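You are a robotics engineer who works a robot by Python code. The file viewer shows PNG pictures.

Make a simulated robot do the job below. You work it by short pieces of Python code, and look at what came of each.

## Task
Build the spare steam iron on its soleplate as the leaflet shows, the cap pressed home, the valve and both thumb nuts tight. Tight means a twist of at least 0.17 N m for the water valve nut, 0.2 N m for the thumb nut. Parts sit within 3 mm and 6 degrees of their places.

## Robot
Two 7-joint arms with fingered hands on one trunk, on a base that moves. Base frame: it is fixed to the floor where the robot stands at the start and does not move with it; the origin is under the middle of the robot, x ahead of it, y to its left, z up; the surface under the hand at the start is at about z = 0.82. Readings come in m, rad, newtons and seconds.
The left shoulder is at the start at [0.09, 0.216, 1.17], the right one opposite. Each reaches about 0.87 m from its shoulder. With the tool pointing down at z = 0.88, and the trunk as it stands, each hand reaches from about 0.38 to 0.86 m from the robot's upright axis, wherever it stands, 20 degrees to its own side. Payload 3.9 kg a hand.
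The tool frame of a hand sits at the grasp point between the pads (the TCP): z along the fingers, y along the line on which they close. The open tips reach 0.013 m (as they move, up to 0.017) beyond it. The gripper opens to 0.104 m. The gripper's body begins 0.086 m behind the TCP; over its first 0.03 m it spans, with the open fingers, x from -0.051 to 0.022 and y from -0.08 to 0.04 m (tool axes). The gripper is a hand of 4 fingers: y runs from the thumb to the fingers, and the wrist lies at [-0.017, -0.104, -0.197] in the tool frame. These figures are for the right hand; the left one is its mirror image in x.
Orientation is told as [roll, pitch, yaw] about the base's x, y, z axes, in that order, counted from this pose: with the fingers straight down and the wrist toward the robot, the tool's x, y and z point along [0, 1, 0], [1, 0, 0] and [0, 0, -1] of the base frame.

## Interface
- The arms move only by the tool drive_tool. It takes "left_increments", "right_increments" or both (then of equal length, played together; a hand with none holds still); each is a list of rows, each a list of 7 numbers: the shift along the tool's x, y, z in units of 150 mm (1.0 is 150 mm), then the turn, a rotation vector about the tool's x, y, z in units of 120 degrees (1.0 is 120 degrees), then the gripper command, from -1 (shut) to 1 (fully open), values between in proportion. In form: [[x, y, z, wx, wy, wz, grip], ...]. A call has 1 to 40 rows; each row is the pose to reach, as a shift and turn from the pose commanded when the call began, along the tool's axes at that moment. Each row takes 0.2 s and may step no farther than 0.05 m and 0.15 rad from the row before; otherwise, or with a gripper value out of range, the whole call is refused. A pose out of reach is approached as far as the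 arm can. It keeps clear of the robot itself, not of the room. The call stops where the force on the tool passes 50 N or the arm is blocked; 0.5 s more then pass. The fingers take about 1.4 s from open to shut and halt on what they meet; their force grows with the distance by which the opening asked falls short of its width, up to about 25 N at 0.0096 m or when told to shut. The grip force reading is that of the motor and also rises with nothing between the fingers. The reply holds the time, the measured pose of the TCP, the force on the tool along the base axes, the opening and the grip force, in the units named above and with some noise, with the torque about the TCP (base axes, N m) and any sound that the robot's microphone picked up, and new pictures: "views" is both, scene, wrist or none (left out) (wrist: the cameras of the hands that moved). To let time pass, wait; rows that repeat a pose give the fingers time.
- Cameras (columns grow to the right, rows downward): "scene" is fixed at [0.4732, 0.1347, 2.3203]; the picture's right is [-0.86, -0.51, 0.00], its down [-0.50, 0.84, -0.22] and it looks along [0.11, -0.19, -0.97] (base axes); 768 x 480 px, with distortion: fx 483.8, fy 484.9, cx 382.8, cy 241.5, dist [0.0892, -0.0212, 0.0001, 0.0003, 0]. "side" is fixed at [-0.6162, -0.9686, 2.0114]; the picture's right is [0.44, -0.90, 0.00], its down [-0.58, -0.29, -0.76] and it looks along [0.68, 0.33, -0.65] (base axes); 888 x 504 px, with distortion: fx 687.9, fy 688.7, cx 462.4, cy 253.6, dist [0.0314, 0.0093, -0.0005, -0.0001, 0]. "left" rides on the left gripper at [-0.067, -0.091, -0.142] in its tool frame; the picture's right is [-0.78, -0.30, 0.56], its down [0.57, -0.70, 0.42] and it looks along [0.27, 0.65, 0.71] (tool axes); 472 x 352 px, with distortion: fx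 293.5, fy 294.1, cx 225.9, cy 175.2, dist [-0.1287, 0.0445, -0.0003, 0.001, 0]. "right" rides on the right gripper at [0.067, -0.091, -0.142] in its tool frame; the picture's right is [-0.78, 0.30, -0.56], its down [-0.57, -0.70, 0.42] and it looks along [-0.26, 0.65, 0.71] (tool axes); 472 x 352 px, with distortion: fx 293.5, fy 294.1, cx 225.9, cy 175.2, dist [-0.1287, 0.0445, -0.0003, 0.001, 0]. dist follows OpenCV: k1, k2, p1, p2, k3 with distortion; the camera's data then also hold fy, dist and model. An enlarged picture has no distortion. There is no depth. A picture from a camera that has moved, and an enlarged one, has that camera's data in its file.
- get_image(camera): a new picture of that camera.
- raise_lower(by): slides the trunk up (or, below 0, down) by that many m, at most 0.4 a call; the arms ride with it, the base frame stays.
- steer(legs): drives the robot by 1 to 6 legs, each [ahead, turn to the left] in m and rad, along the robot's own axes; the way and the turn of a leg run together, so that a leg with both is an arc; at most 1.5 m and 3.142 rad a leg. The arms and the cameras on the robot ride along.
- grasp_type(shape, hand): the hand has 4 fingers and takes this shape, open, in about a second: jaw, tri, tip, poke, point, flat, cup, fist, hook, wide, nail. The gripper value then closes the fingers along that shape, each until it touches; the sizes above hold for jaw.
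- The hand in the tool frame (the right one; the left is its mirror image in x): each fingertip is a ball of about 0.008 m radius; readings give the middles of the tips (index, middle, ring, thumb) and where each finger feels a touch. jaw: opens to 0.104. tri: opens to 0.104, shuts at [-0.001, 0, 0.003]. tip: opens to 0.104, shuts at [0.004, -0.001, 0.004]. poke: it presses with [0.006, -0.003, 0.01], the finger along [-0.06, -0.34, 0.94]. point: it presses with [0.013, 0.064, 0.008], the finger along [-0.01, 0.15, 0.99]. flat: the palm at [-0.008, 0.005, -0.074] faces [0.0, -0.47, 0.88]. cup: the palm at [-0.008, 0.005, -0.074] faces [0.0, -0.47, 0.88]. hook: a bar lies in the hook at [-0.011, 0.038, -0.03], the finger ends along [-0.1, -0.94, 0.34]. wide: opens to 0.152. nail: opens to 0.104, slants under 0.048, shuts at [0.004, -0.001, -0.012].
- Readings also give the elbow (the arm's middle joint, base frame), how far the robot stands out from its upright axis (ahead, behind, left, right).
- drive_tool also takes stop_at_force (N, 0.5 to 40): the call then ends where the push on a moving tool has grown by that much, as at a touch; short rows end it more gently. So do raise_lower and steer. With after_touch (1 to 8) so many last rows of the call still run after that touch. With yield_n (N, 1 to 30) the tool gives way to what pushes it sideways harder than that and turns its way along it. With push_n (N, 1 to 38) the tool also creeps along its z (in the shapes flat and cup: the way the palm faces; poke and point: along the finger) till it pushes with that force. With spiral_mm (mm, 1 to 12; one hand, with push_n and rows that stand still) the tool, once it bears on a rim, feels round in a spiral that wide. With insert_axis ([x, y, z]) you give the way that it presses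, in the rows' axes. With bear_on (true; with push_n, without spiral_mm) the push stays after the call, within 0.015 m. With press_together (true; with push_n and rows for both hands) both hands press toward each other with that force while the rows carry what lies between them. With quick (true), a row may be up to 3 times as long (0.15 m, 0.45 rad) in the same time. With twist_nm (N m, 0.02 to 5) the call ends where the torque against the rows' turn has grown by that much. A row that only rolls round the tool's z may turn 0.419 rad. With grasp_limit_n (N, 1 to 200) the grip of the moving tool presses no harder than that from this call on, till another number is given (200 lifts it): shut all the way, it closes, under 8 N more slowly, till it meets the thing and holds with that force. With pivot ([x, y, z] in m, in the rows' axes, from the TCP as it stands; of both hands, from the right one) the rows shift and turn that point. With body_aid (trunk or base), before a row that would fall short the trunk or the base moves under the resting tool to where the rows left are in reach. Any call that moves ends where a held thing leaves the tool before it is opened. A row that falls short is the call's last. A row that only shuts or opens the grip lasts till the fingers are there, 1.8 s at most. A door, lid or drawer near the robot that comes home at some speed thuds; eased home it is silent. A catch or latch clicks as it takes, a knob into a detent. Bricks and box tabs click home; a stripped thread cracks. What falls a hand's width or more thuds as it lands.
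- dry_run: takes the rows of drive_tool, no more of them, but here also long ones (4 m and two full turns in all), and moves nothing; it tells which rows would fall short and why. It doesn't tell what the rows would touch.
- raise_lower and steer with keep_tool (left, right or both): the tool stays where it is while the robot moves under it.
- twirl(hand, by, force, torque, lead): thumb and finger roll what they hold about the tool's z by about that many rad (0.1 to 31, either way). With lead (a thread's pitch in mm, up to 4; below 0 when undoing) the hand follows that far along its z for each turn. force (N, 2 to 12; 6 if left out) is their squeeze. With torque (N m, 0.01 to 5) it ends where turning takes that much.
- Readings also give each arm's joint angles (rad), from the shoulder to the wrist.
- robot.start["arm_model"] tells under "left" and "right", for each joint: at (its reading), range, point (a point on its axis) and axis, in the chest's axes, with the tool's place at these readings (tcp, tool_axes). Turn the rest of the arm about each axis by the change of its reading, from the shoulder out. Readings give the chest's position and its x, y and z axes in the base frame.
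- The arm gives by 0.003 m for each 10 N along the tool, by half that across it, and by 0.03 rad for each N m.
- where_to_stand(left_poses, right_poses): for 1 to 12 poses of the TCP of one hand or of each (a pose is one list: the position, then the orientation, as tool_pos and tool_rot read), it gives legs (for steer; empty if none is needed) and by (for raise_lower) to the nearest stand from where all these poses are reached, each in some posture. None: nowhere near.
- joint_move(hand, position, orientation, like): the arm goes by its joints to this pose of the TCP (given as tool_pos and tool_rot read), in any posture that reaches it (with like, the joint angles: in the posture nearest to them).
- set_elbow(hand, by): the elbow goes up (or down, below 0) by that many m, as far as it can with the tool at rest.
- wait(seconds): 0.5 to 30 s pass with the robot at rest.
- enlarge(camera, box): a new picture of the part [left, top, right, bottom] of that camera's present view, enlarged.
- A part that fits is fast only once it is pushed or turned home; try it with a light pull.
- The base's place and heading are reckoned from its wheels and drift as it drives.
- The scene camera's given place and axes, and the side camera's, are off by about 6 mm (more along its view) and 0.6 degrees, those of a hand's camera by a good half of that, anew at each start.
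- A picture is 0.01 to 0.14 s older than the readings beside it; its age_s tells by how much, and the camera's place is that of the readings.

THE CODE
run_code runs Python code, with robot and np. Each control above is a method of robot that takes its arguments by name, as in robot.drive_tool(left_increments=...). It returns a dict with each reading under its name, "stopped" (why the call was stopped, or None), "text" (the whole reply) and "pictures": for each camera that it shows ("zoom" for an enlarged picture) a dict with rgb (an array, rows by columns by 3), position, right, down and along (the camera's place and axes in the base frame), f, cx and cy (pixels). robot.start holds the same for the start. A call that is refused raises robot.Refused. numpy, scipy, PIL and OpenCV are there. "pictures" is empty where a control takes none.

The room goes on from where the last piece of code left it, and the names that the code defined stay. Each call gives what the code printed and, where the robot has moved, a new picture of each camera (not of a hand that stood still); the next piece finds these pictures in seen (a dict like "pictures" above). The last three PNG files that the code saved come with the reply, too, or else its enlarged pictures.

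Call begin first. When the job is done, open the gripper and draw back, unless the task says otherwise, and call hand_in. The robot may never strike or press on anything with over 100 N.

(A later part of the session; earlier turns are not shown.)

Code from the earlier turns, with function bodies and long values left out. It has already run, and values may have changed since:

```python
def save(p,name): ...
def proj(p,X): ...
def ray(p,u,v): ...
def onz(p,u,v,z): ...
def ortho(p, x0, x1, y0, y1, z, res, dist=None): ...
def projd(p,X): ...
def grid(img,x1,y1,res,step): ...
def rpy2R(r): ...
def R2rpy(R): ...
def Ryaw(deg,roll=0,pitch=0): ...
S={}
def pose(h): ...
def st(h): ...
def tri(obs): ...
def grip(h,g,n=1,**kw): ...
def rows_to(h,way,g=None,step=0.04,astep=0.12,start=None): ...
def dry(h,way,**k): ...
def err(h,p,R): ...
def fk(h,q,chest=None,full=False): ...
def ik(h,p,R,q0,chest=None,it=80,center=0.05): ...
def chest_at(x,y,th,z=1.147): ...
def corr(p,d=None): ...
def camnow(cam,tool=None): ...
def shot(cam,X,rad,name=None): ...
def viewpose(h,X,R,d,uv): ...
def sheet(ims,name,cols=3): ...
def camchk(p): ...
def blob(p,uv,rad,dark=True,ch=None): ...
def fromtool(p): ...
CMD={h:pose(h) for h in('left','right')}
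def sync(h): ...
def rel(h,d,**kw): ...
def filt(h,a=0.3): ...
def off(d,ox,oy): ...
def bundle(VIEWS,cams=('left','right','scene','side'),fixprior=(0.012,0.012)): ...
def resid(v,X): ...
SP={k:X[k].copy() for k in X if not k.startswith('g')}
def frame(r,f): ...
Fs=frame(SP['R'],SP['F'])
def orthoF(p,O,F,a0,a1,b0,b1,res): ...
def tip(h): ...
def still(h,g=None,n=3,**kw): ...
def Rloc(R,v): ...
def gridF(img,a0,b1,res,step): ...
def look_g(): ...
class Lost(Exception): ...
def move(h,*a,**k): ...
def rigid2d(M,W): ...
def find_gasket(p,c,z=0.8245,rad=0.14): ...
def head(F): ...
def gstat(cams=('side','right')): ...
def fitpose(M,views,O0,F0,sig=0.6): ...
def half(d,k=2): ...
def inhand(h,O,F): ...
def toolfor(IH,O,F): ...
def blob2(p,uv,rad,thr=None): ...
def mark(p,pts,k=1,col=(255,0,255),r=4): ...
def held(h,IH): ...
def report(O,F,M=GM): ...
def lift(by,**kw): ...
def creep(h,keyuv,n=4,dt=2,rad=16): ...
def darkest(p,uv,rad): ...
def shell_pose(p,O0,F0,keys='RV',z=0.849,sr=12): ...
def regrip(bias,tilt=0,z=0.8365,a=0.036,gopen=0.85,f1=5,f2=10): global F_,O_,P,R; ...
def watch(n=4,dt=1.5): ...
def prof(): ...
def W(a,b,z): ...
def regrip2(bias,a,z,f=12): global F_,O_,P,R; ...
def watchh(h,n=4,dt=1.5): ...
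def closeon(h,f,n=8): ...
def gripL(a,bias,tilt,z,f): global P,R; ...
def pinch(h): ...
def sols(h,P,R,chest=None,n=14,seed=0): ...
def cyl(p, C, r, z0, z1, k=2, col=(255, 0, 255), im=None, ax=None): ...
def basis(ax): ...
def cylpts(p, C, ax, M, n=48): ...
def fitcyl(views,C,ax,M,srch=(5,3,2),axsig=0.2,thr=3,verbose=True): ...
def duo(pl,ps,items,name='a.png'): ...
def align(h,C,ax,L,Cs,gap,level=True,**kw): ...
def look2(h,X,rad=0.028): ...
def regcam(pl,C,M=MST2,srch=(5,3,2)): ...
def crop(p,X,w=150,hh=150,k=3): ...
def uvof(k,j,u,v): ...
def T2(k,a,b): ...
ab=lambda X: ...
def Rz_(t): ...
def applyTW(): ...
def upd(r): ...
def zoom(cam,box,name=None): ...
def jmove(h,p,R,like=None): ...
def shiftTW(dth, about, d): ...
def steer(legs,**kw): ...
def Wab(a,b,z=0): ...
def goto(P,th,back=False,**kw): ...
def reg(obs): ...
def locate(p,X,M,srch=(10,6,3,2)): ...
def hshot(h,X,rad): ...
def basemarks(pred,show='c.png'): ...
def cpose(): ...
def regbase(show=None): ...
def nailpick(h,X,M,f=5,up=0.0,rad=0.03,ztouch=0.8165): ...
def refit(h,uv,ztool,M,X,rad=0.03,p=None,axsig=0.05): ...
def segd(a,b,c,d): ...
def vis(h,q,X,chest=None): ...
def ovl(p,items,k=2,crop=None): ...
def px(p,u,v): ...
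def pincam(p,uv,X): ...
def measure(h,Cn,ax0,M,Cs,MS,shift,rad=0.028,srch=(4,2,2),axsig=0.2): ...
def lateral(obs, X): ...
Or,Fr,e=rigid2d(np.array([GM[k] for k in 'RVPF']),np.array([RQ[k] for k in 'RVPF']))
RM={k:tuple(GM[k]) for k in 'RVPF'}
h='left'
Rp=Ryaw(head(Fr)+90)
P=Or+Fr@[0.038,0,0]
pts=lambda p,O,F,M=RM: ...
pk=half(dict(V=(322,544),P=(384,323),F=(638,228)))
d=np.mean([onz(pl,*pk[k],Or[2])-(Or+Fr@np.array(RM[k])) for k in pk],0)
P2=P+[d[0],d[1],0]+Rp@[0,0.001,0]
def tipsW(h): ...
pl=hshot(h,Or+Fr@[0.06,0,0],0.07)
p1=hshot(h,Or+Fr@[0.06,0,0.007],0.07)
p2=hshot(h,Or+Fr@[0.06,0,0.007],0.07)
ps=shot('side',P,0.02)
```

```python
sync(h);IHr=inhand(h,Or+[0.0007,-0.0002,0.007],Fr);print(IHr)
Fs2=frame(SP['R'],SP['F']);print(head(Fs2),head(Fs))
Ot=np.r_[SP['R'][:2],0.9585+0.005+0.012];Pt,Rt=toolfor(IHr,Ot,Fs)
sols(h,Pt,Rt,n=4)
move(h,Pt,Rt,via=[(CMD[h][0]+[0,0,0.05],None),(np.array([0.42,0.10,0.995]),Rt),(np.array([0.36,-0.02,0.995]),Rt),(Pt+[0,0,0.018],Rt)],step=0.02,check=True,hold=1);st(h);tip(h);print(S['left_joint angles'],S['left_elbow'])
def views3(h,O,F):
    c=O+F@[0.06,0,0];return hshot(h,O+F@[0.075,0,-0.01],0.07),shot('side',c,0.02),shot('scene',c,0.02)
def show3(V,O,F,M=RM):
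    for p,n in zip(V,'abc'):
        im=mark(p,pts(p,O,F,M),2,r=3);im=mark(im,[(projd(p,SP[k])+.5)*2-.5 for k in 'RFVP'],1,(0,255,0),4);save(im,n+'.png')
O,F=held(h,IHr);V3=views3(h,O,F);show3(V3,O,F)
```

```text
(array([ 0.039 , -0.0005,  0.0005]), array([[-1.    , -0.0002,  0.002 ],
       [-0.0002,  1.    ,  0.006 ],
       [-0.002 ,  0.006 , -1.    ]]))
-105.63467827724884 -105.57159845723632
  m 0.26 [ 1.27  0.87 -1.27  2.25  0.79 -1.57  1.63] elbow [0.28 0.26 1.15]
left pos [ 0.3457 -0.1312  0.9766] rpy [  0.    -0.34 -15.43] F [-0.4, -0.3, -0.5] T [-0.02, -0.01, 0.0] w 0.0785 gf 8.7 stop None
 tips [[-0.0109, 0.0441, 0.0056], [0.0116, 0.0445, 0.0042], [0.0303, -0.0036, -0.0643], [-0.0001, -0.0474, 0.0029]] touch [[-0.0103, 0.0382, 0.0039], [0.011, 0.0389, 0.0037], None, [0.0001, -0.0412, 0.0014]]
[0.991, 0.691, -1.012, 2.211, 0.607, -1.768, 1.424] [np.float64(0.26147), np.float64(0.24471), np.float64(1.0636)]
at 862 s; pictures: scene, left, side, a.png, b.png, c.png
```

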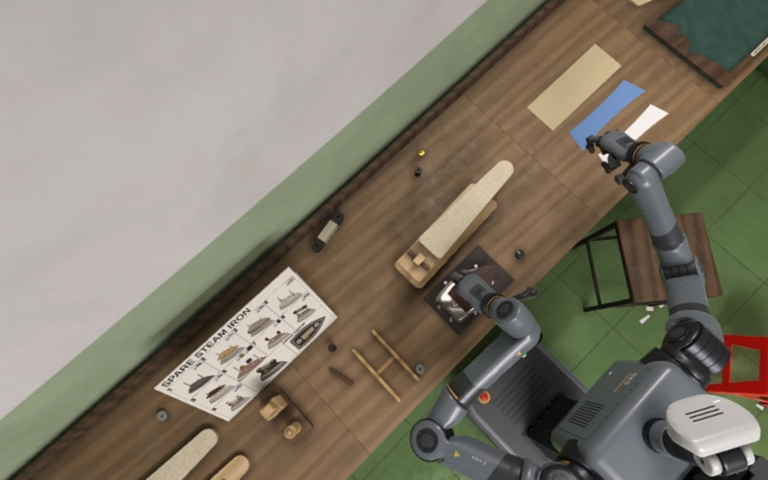

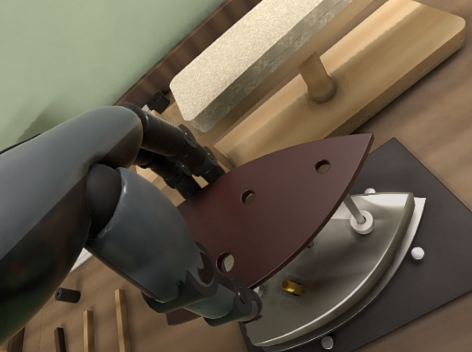

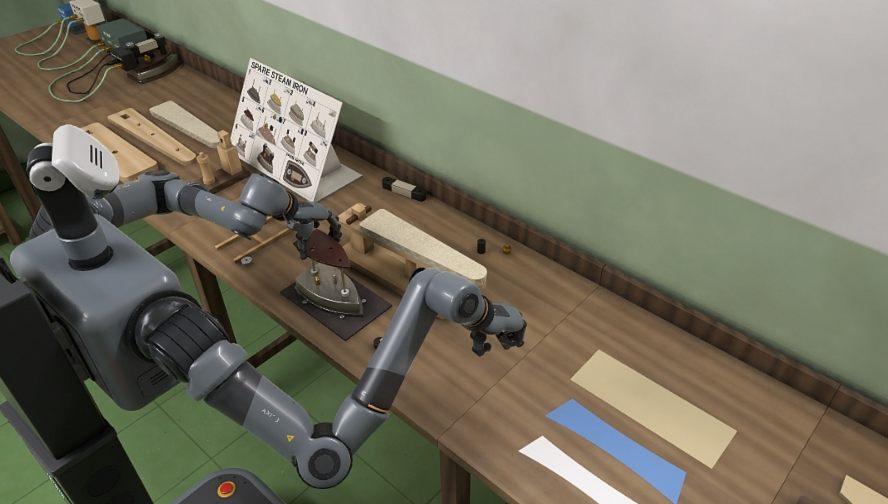

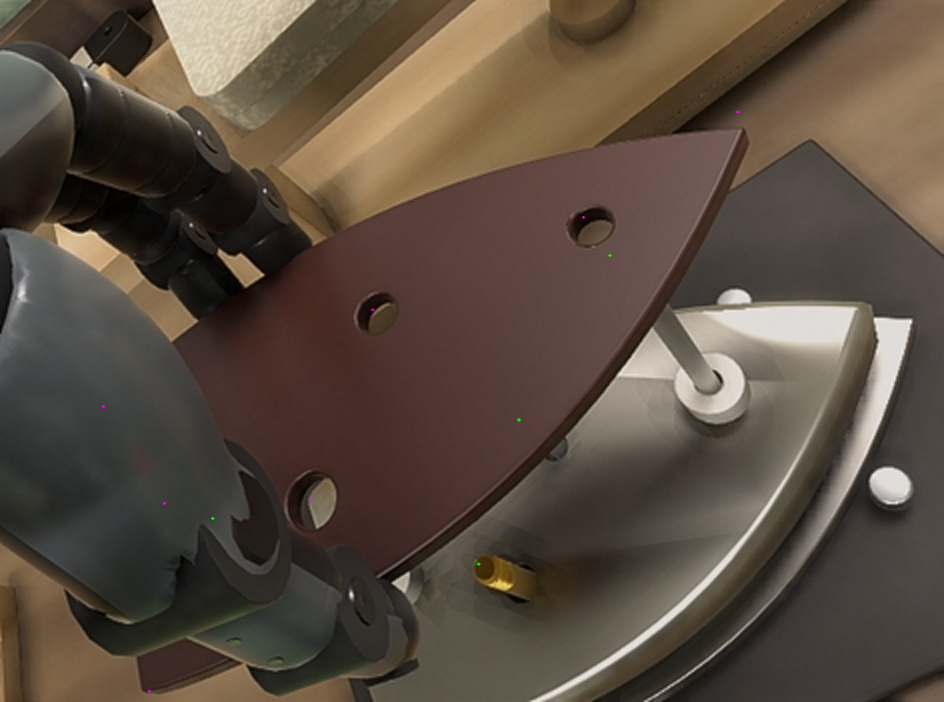

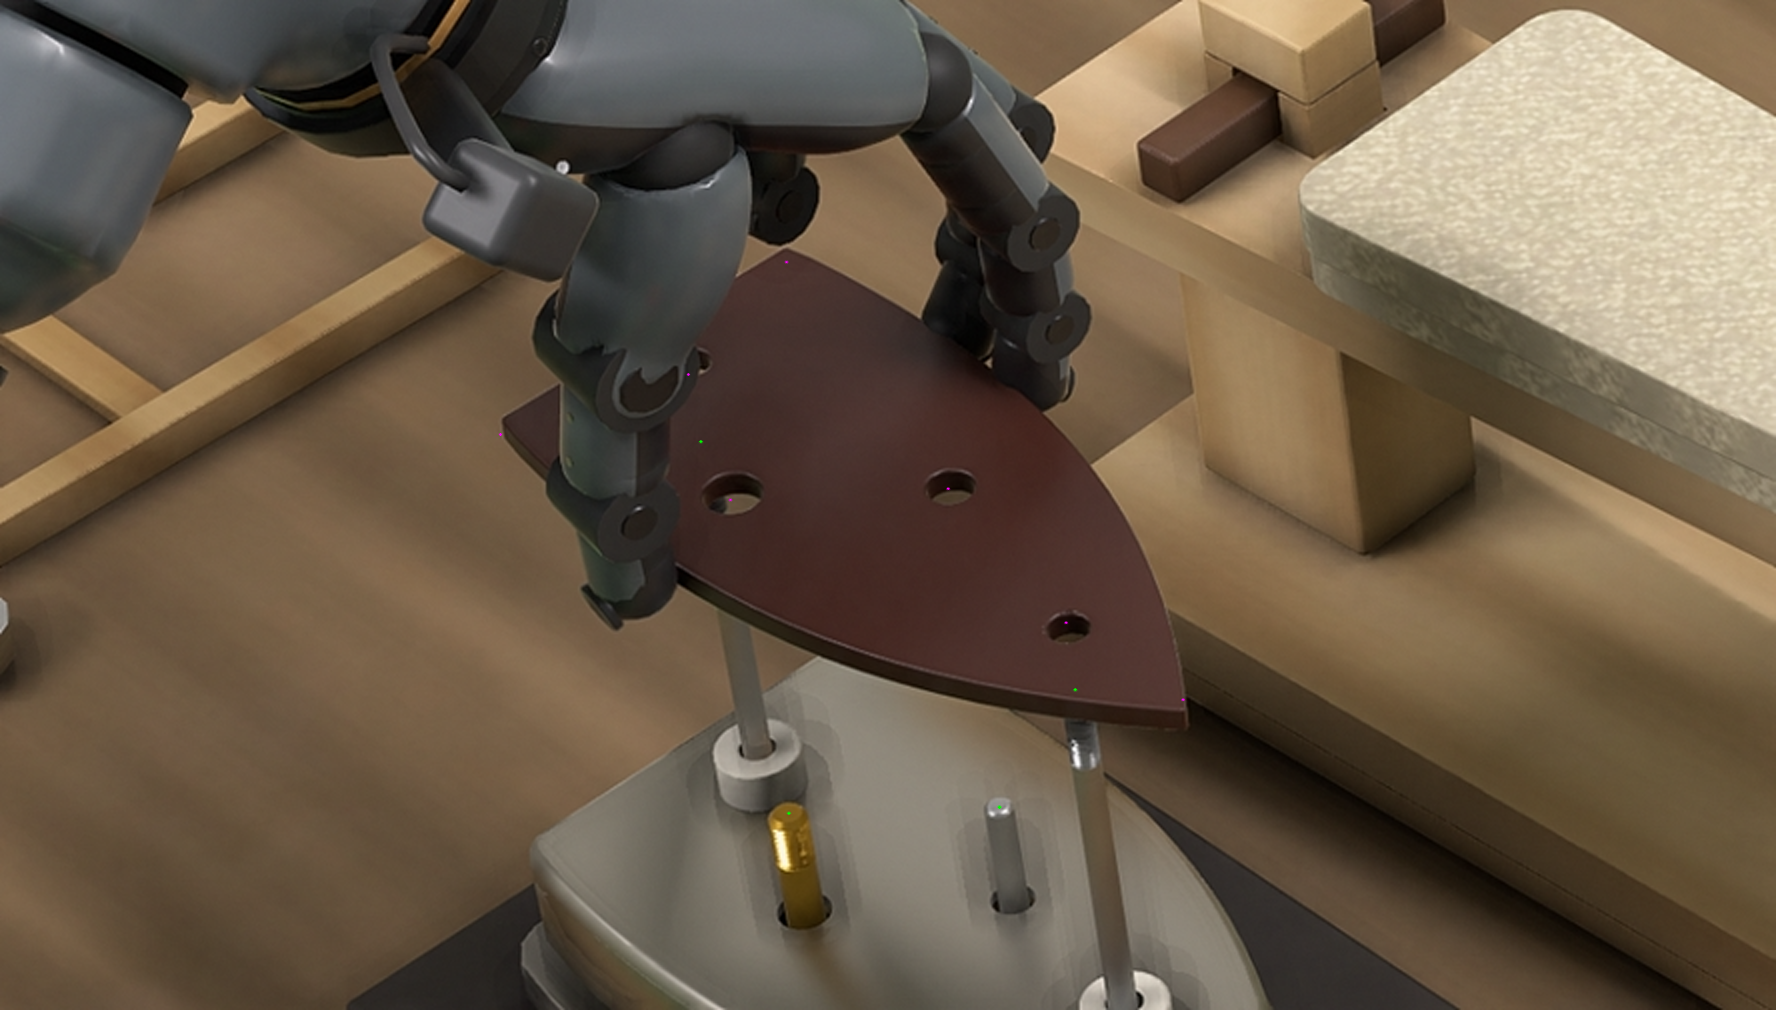

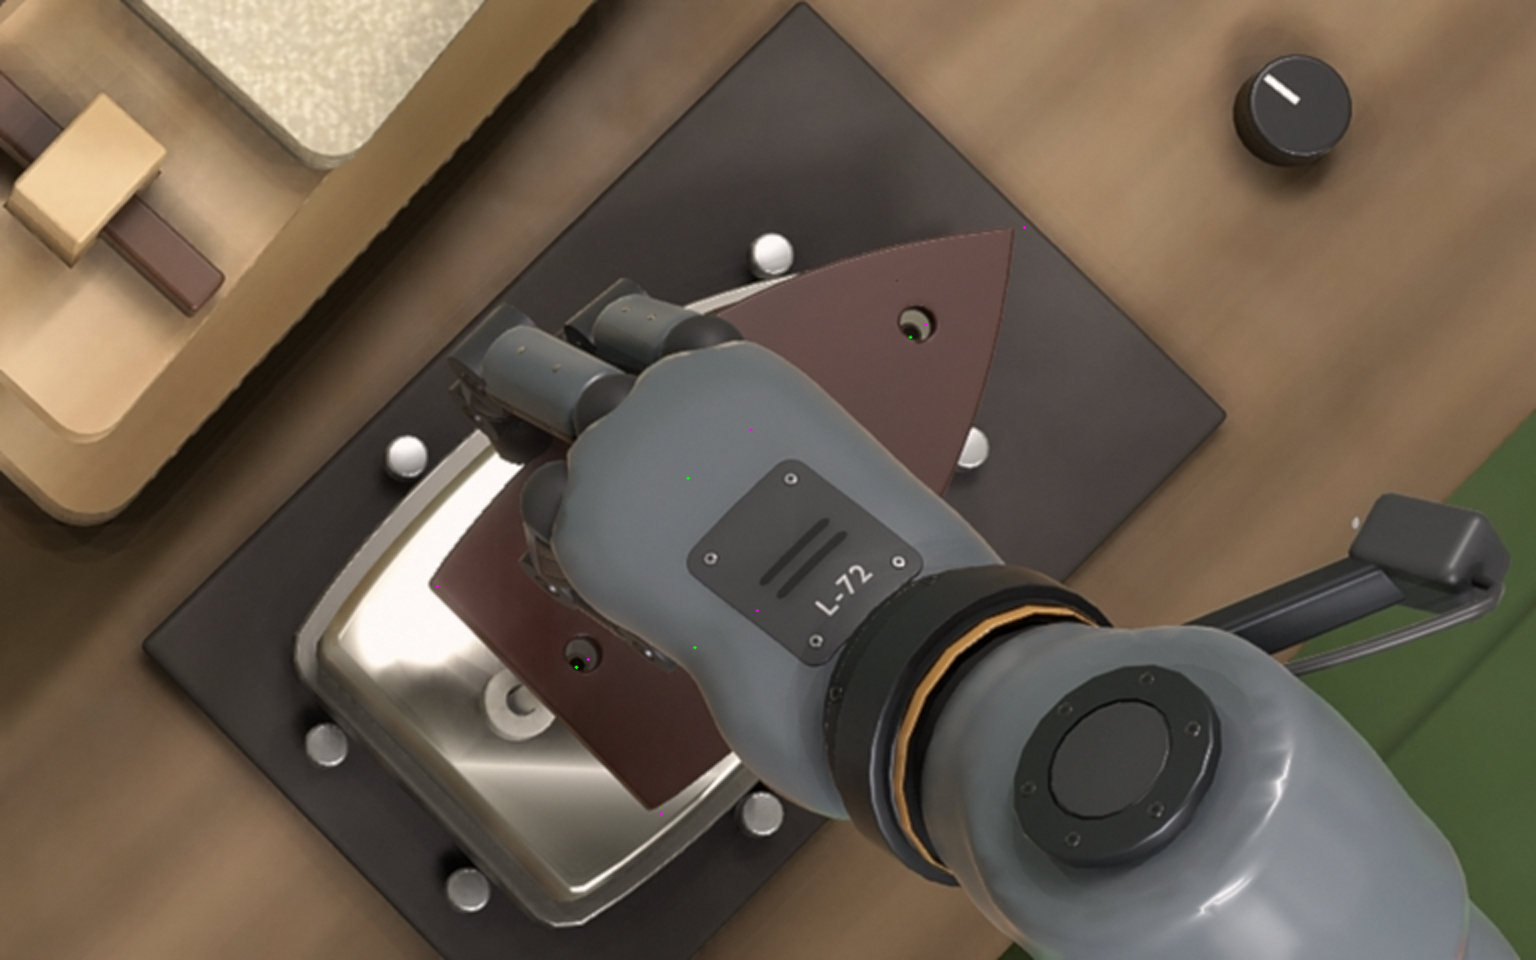

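```python
O,F=fitpose(RM,[(V3[2],half(dict(R=(582,653),F=(916,324),N=(1014,230),cL=(429,582),cR=(653,810)))),(V3[1],half(dict(V=(732,493),P=(951,486),F=(1068,627),N=(1187,711),cL=(786,248),cR=(502,420))))],O,F)
report(O,F,RM)
IHr=inhand(h,O,F);Ot=np.r_[SP['R'][:2],0.9585+0.005+0.005];Pt,Rt=toolfor(IHr,Ot,Fs2)
move(h,Pt,Rt,step=0.006,astep=0.03,hold=2);st(h);tip(h)
O,F=held(h,IHr);V3=views3(h,O,F);show3(V3,O,F)
```

```text
res px [-0.5  1.4  0.   0.6 -0.4 -0.4  0.8 -0.1  0.5  0.1  0.3  0.  -0.1  0.2  0.5  0.4 -0.5 -0.5  1.2 -0.3 -0.1 -0.1]
R hole - stud (a,b,z) mm [-0.89  1.59 18.87]
F hole - stud (a,b,z) mm [-0.85  1.41 14.25]
tilt deg [ 0.16  2.24 -0.16]
left pos [ 0.3433 -0.1317  0.9695] rpy [ -2.06  -0.23 -15.55] F [0.6, -0.3, -0.8] T [0.0, 0.02, 0.02] w 0.0785 gf 8.8 stop None
 tips [[-0.0109, 0.0441, 0.0056], [0.0116, 0.0445, 0.0042], [0.0303, -0.0036, -0.0643], [-0.0001, -0.0474, 0.0029]] touch [[-0.0101, 0.0385, 0.0047], [0.0113, 0.0392, 0.0036], None, [0.0004, -0.0402, 0.0026]]
at 863 s; pictures: scene, left, side, a.png, b.png, c.png
```

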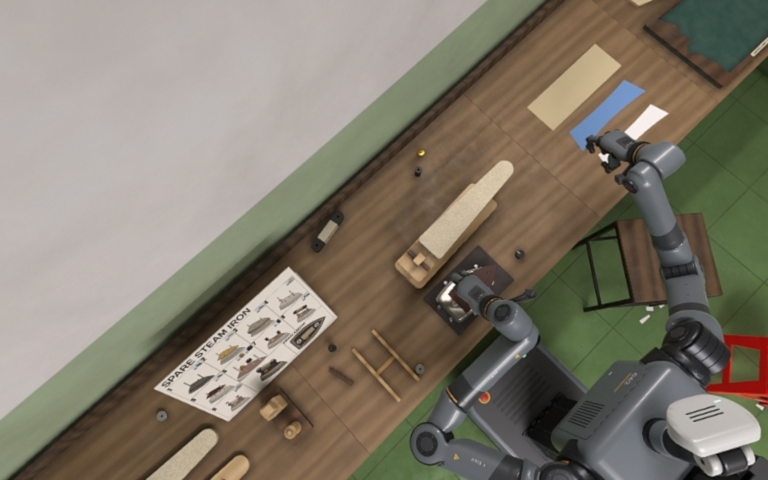

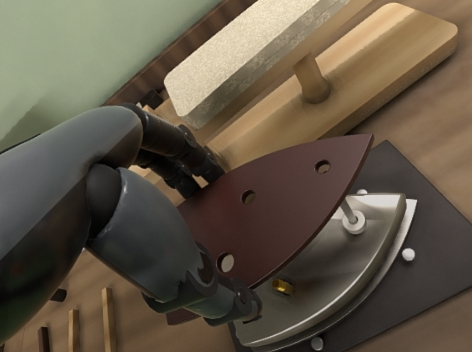

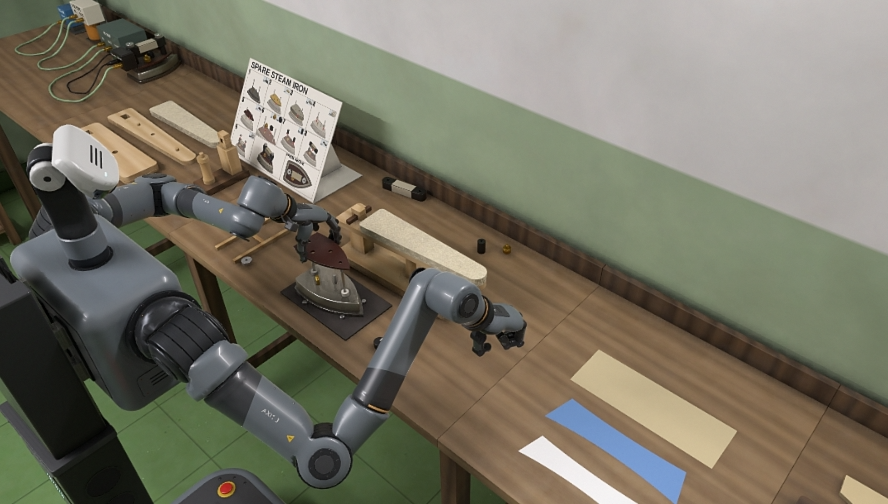

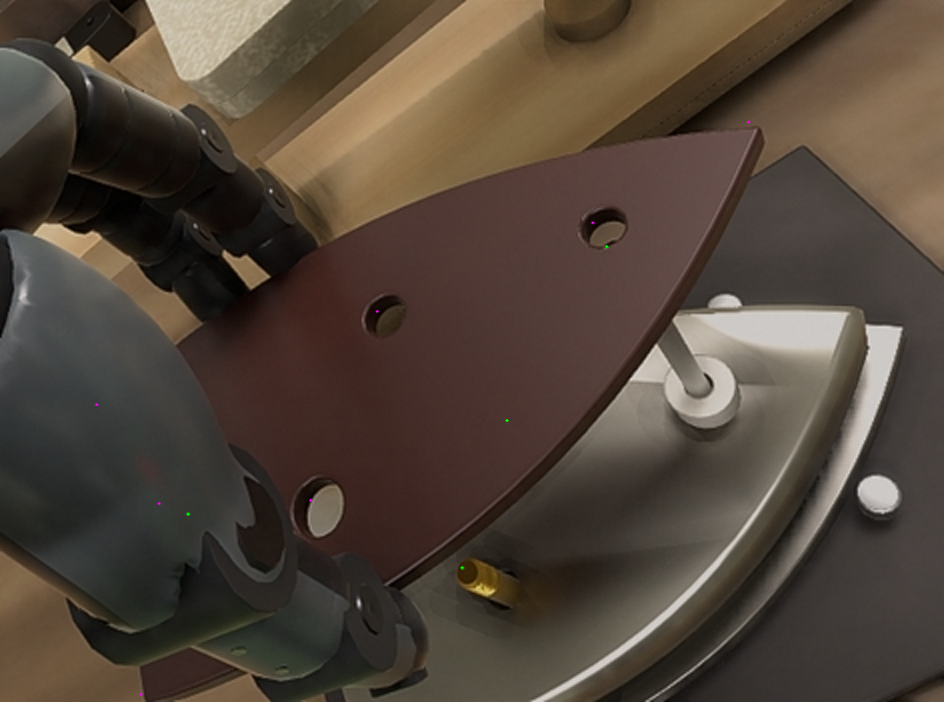

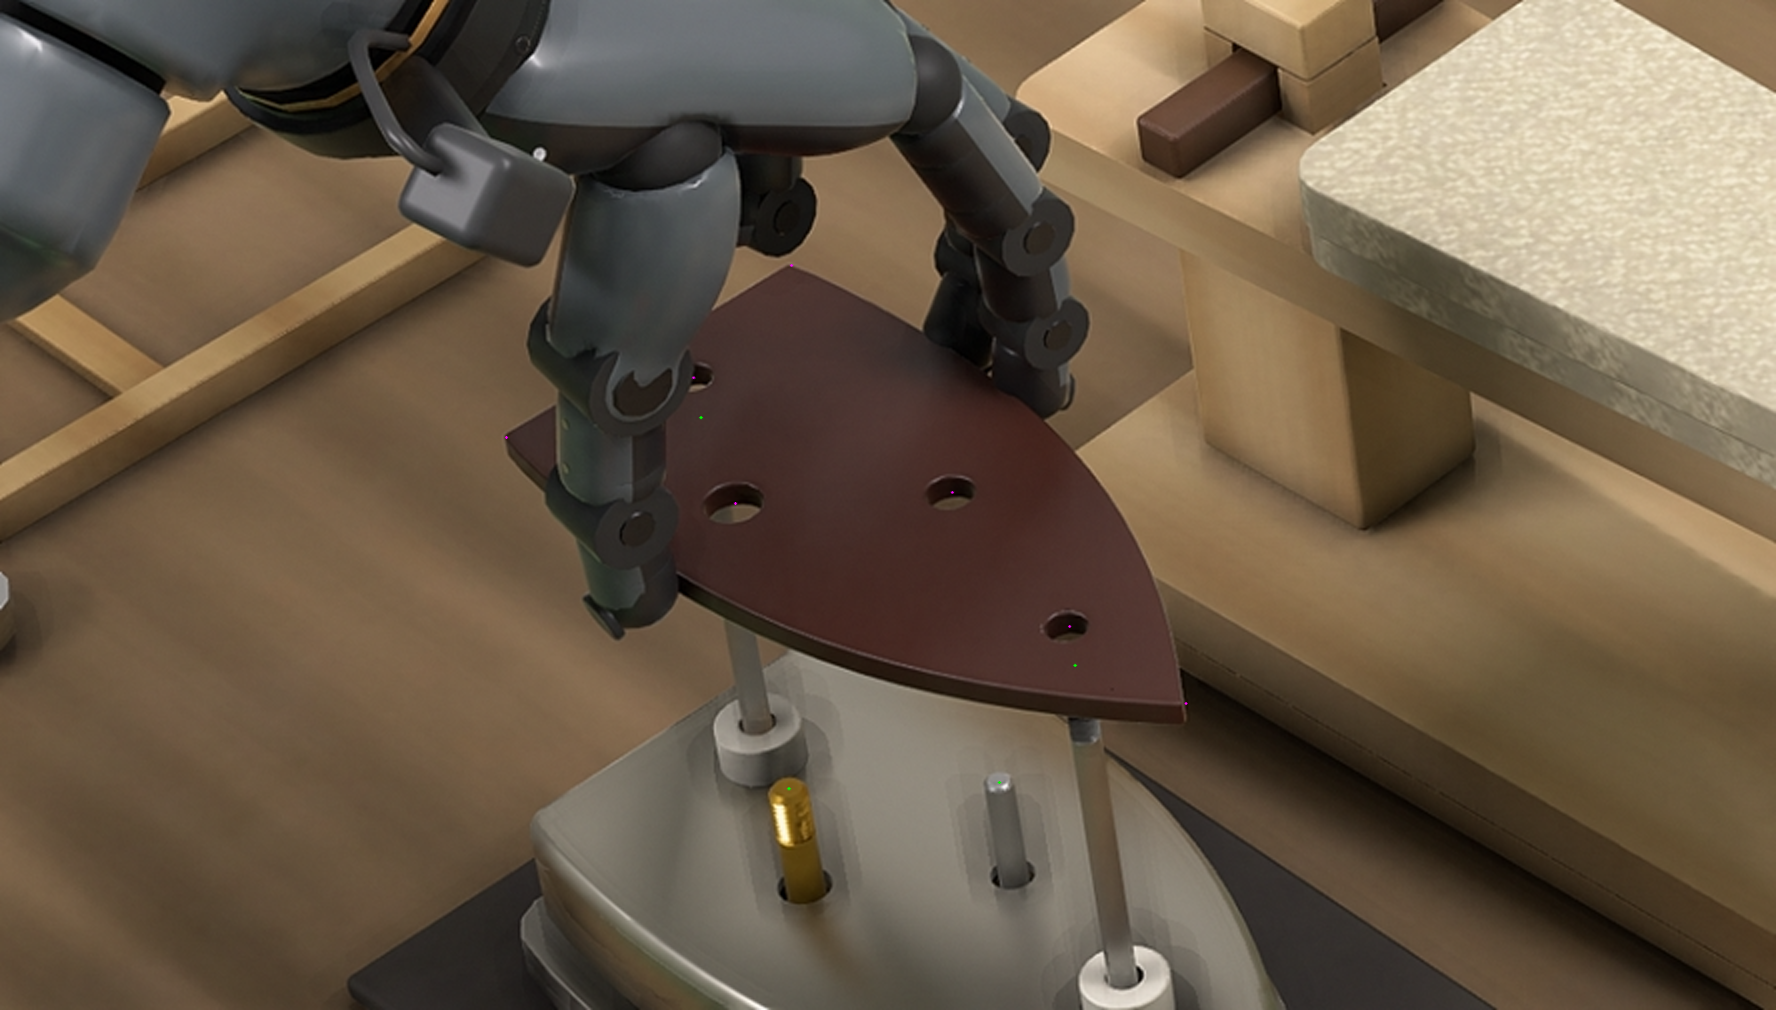

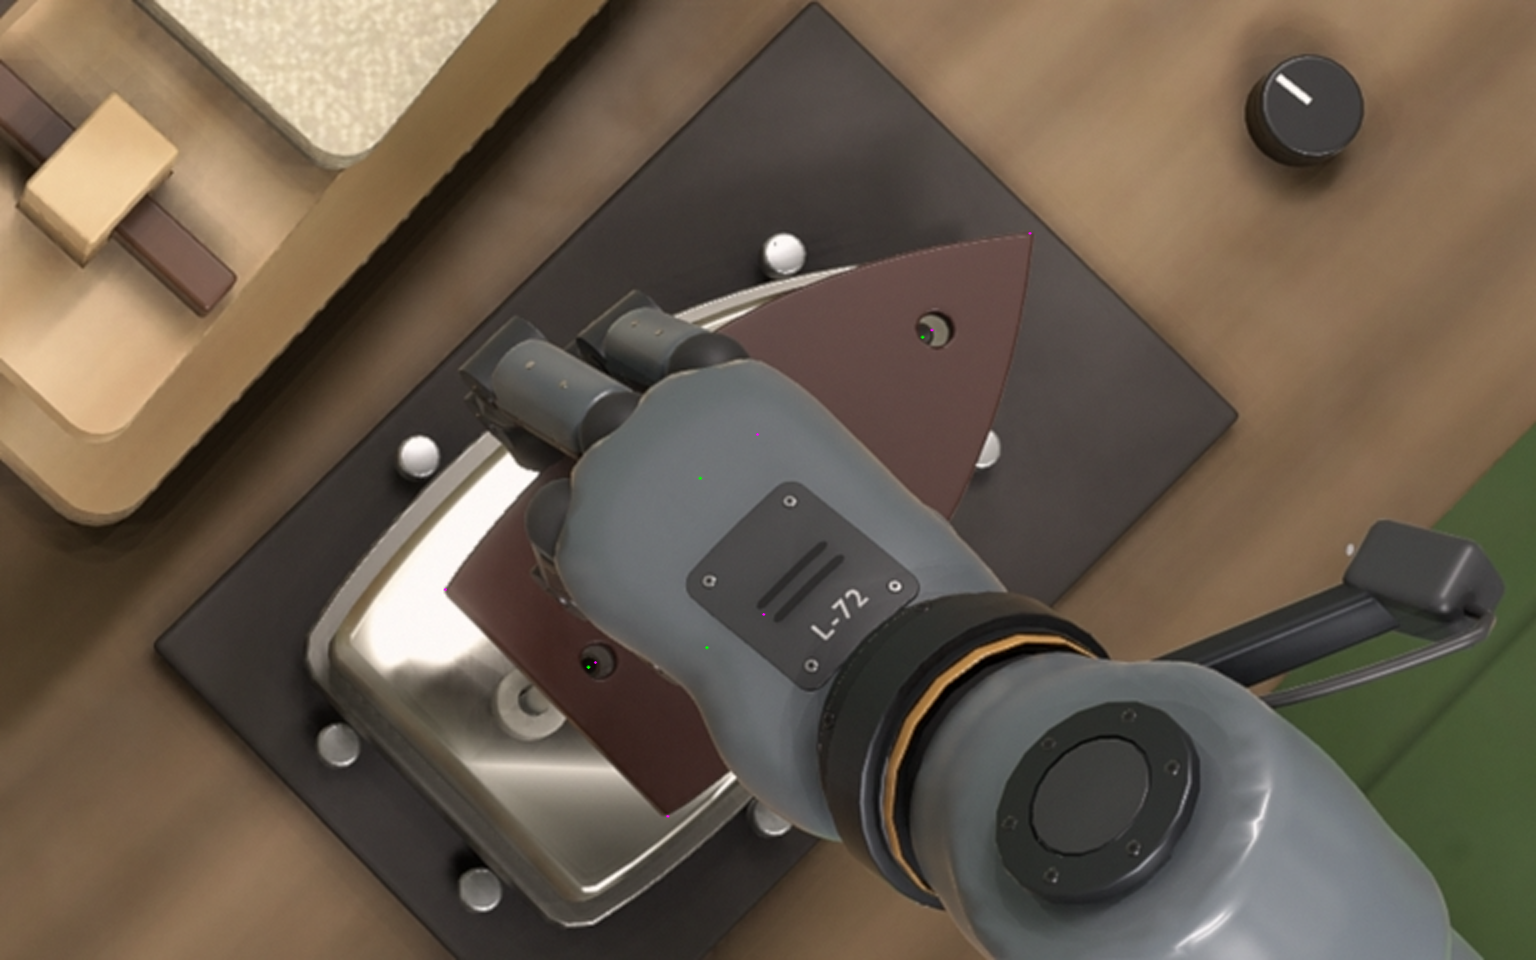

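```python
O,F=fitpose(RM,[(V3[2],half(dict(R=(597,661),F=(935,330),N=(1033,234),cL=(445,589),cR=(667,817)))),(V3[1],half(dict(V=(733,502),P=(950,492),F=(1065,626),N=(1185,705),cL=(790,265),cR=(505,436))))],O,F)
report(O,F,RM)
IHr=inhand(h,O,F);Ot=np.r_[SP['R'][:2],0.9585+0.005+0.003];Pt,Rt=toolfor(IHr,Ot,Fs2)
move(h,Pt,Rt,step=0.006,astep=0.03,hold=1)
r=rel(h,[0,0,-0.03],step=0.003,stop_at_force=2);st(h);tip(h)
O,F=held(h,IHr);V3=views3(h,O,F);show3(V3,O,F)
```

```text
res px [-0.4  0.6 -0.5  0.4 -0.2  0.2  0.7 -0.1  0.6 -0.4  0.2  0.2  0.2  0.   0.9  0.3 -1.1 -0.5  0.5 -0.1 -0.1 -0.1]
R hole - stud (a,b,z) mm [ 0.12 -0.24 10.62]
F hole - stud (a,b,z) mm [ 0.24 -0.63 10.37]
tilt deg [-0.12  0.   -0.26]
STOPPED stopped in row 10 (left hand): the force on the tool changed by as much as was asked; the commanded pose now lies on the row's line, as far along as the tool got
left pos [ 0.3433 -0.132   0.9473] rpy [ -2.06  -0.17 -15.43] F [0.4, -0.2, -0.5] T [0.01, 0.0, 0.05] w 0.0787 gf 9.0 stop stopped in row 10 (left hand): the force on the tool changed by as much as was asked; the commanded pose now lies on the row's line, as far along as the tool got
 tips [[-0.0109, 0.0441, 0.0056], [0.0116, 0.0445, 0.0042], [0.0303, -0.0036, -0.0643], [-0.0001, -0.0474, 0.0029]] touch [[-0.0107, 0.0379, 0.005], [0.0111, 0.0396, 0.0037], None, [0.0006, -0.0417, 0.0017]]
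at 866 s; pictures: scene, left, side, a.png, b.png, c.png
```

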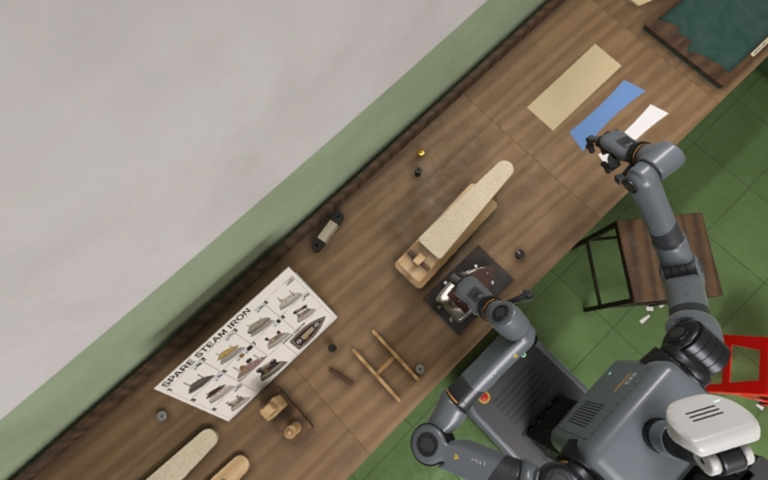

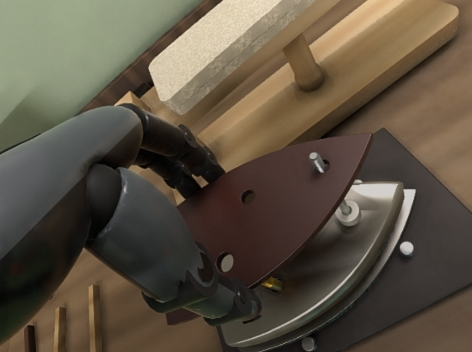

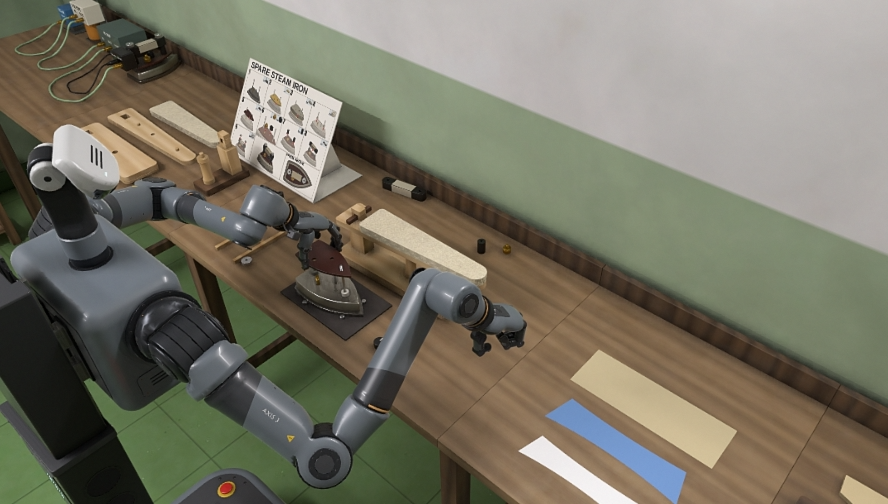

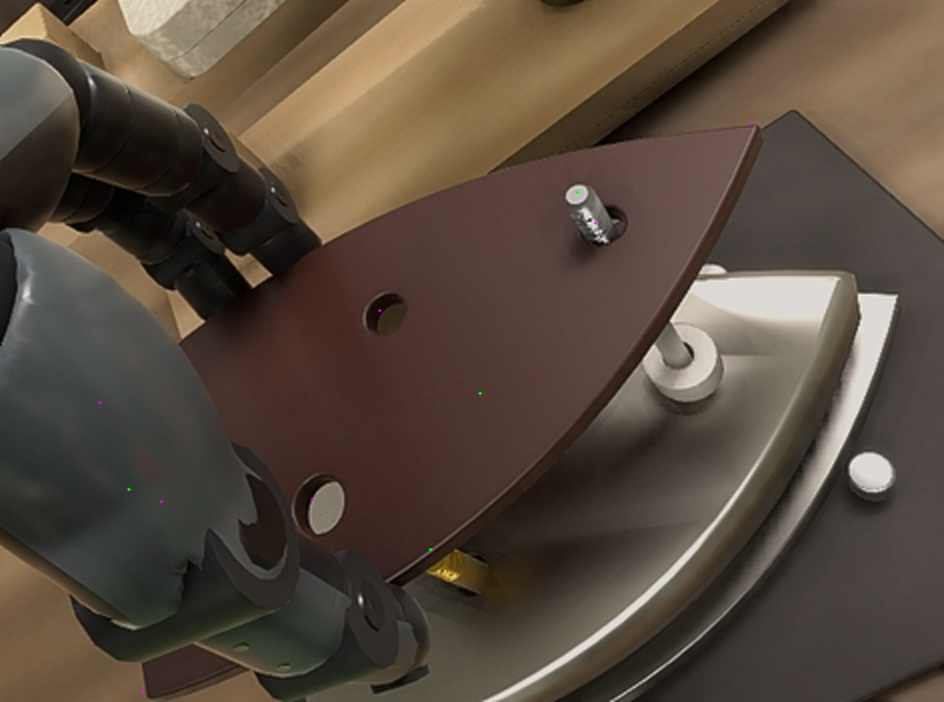

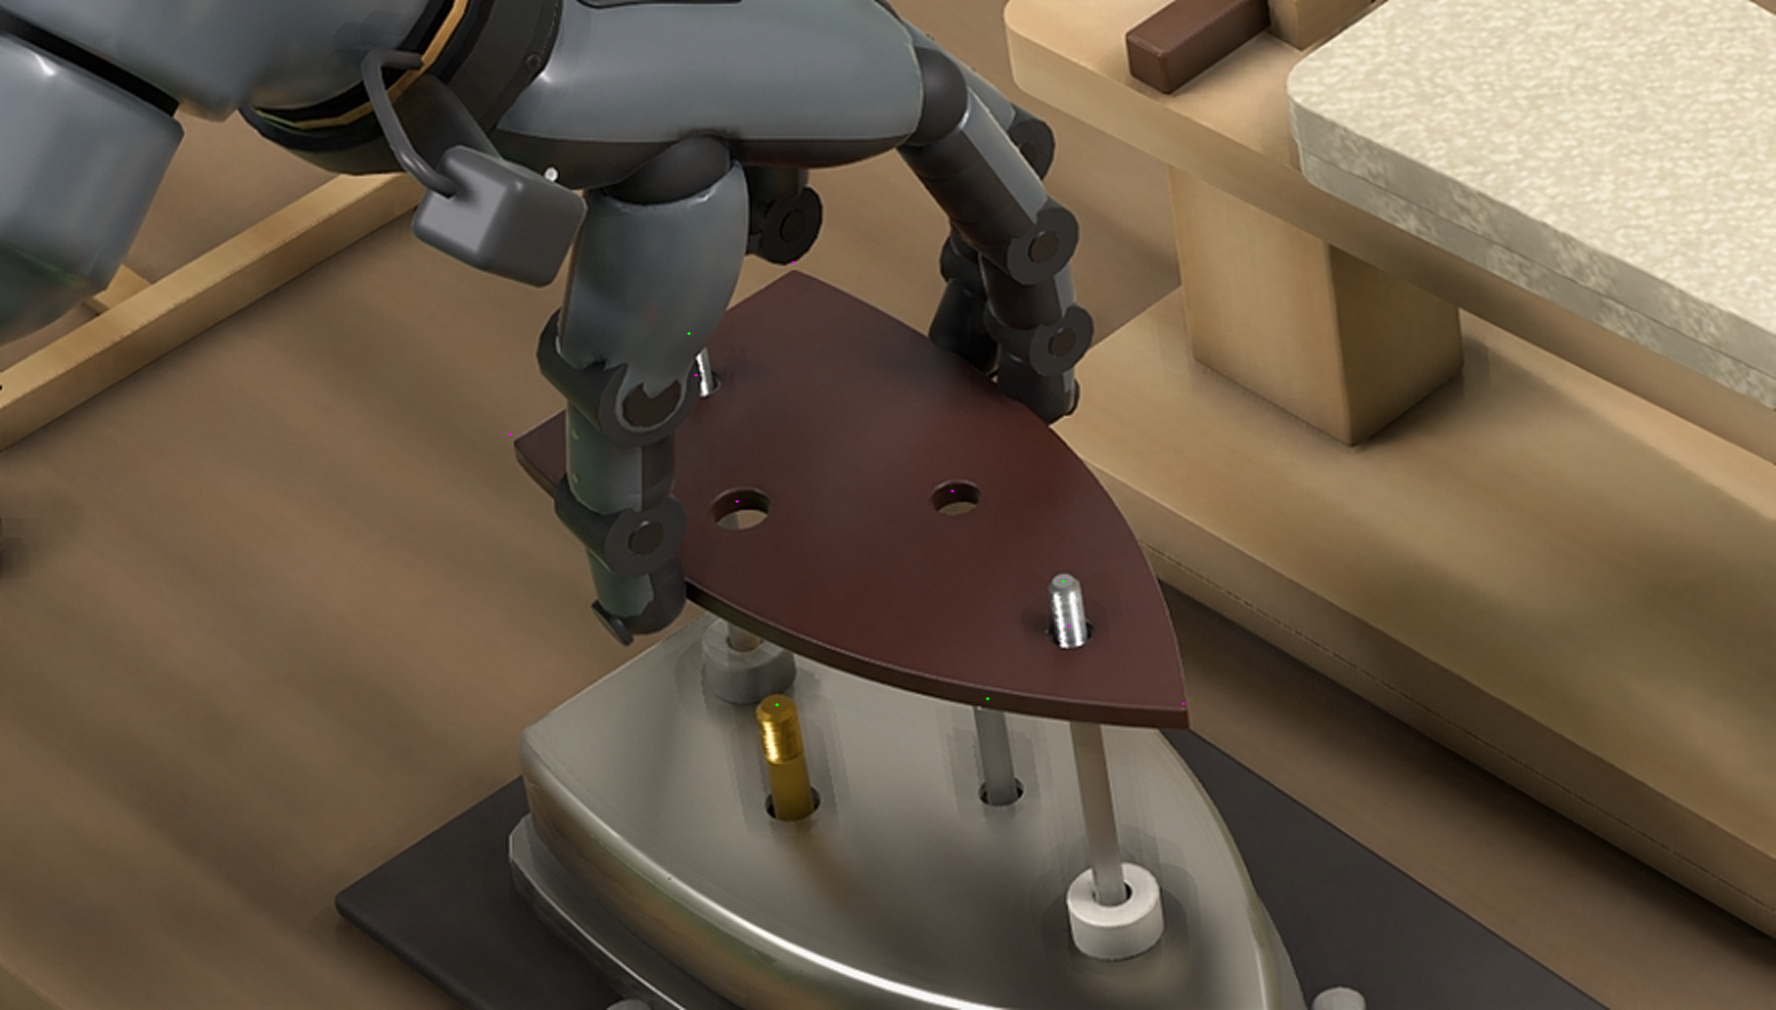

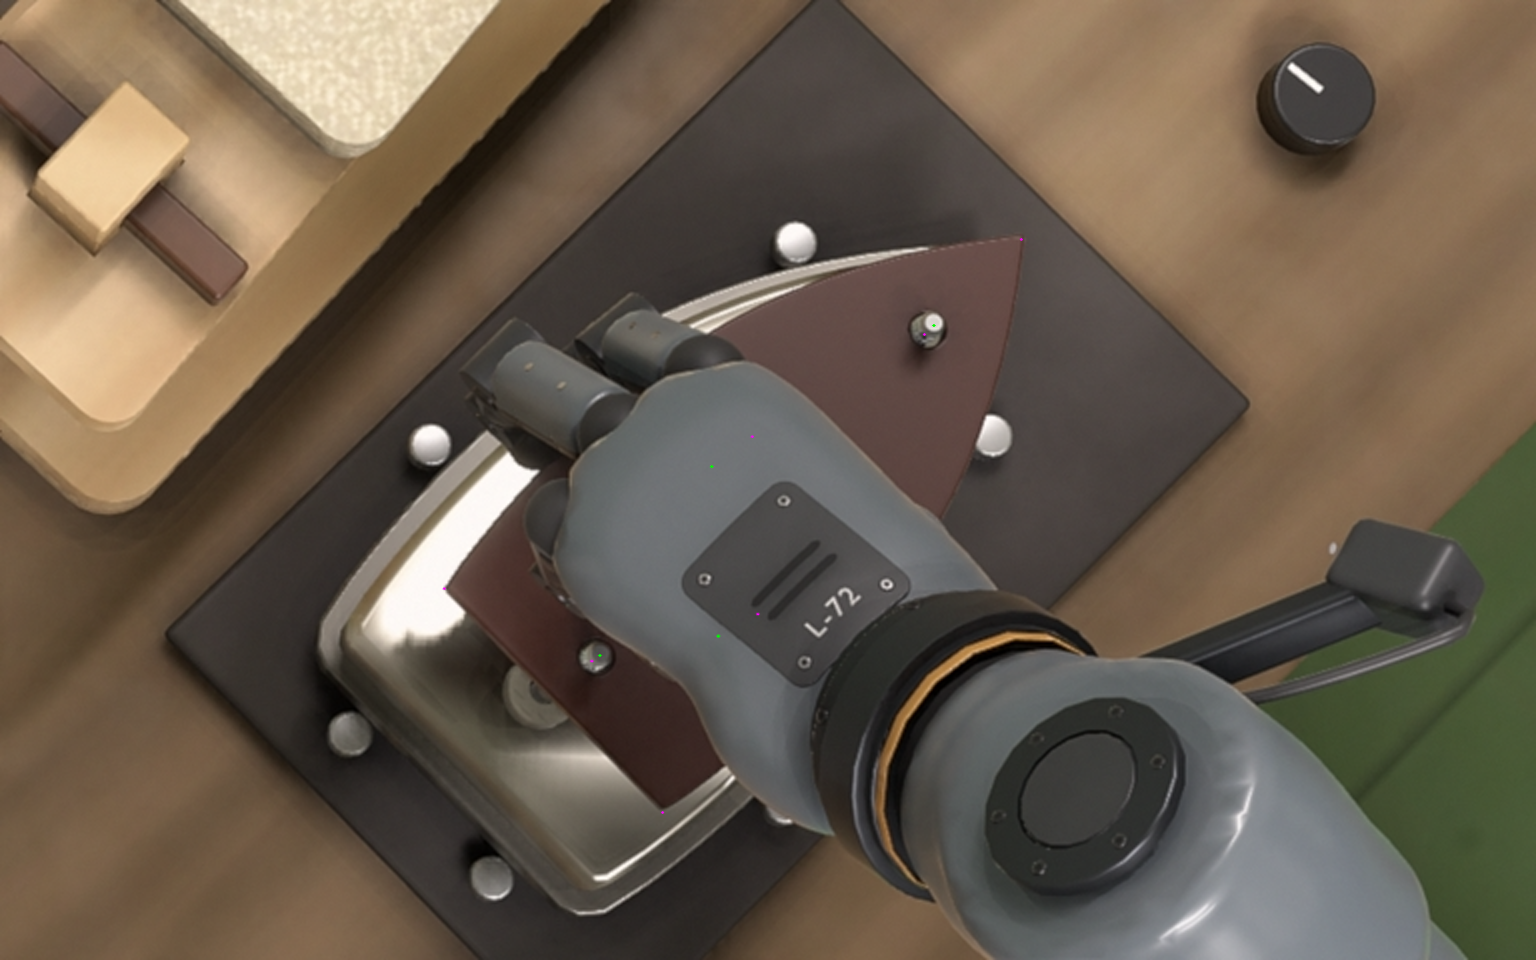

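```python
O,F=fitpose(RM,[(V3[2],half(dict(R=(596,657),F=(928,330),N=(1022,237),cL=(446,587),cR=(665,809)))),(V3[1],half(dict(V=(741,508),P=(956,497),F=(1069,631),N=(1188,710),cL=(794,269),cR=(513,441))))],O,F)
report(O,F,RM)
IHr=inhand(h,O,F);Ot=np.r_[SP['R'][:2],O[2]+0.0015];Pt,Rt=toolfor(IHr,Ot,Fs2)
move(h,Pt,Rt,step=0.006,astep=0.03,hold=1)
r=rel(h,[0,0,-0.03],step=0.003,stop_at_force=2.5);st(h);tip(h)
O,F=held(h,IHr);V3=views3(h,O,F);show3(V3,O,F)
```

```text
res px [-0.6  0.8 -0.7  0.8  0.6 -0.3  0.6 -0.2  0.4  0.4 -0.4 -0.2 -0.3 -0.   1.4  0.4 -0.3 -0.4  0.9 -0.2 -0.   0. ]
R hole - stud (a,b,z) mm [  0.82  -0.27 -11.98]
F hole - stud (a,b,z) mm [  0.94  -0.4  -12.25]
tilt deg [-0.09  0.02 -0.13]
STOPPED stopped in row 11 (left hand): the force on the tool changed by as much as was asked; the commanded pose now lies on the row's line, as far along as the tool got
left pos [ 0.3446 -0.1306  0.9221] rpy [ -2.06  -0.11 -15.55] F [0.9, -0.3, -0.2] T [0.06, -0.02, -0.01] w 0.0787 gf 9.1 stop stopped in row 11 (left hand): the force on the tool changed by as much as was asked; the commanded pose now lies on the row's line, as far along as the tool got
 tips [[-0.0109, 0.0441, 0.0056], [0.0116, 0.0445, 0.0042], [0.0298, -0.0037, -0.0651], [-0.0001, -0.0474, 0.0029]] touch [[-0.0101, 0.038, 0.0049], [0.0109, 0.0394, 0.0049], [0.0353, 0.0, -0.0375], [0.0011, -0.0418, 0.002]]
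at 869 s; pictures: scene, left, side, a.png, b.png, c.png
```

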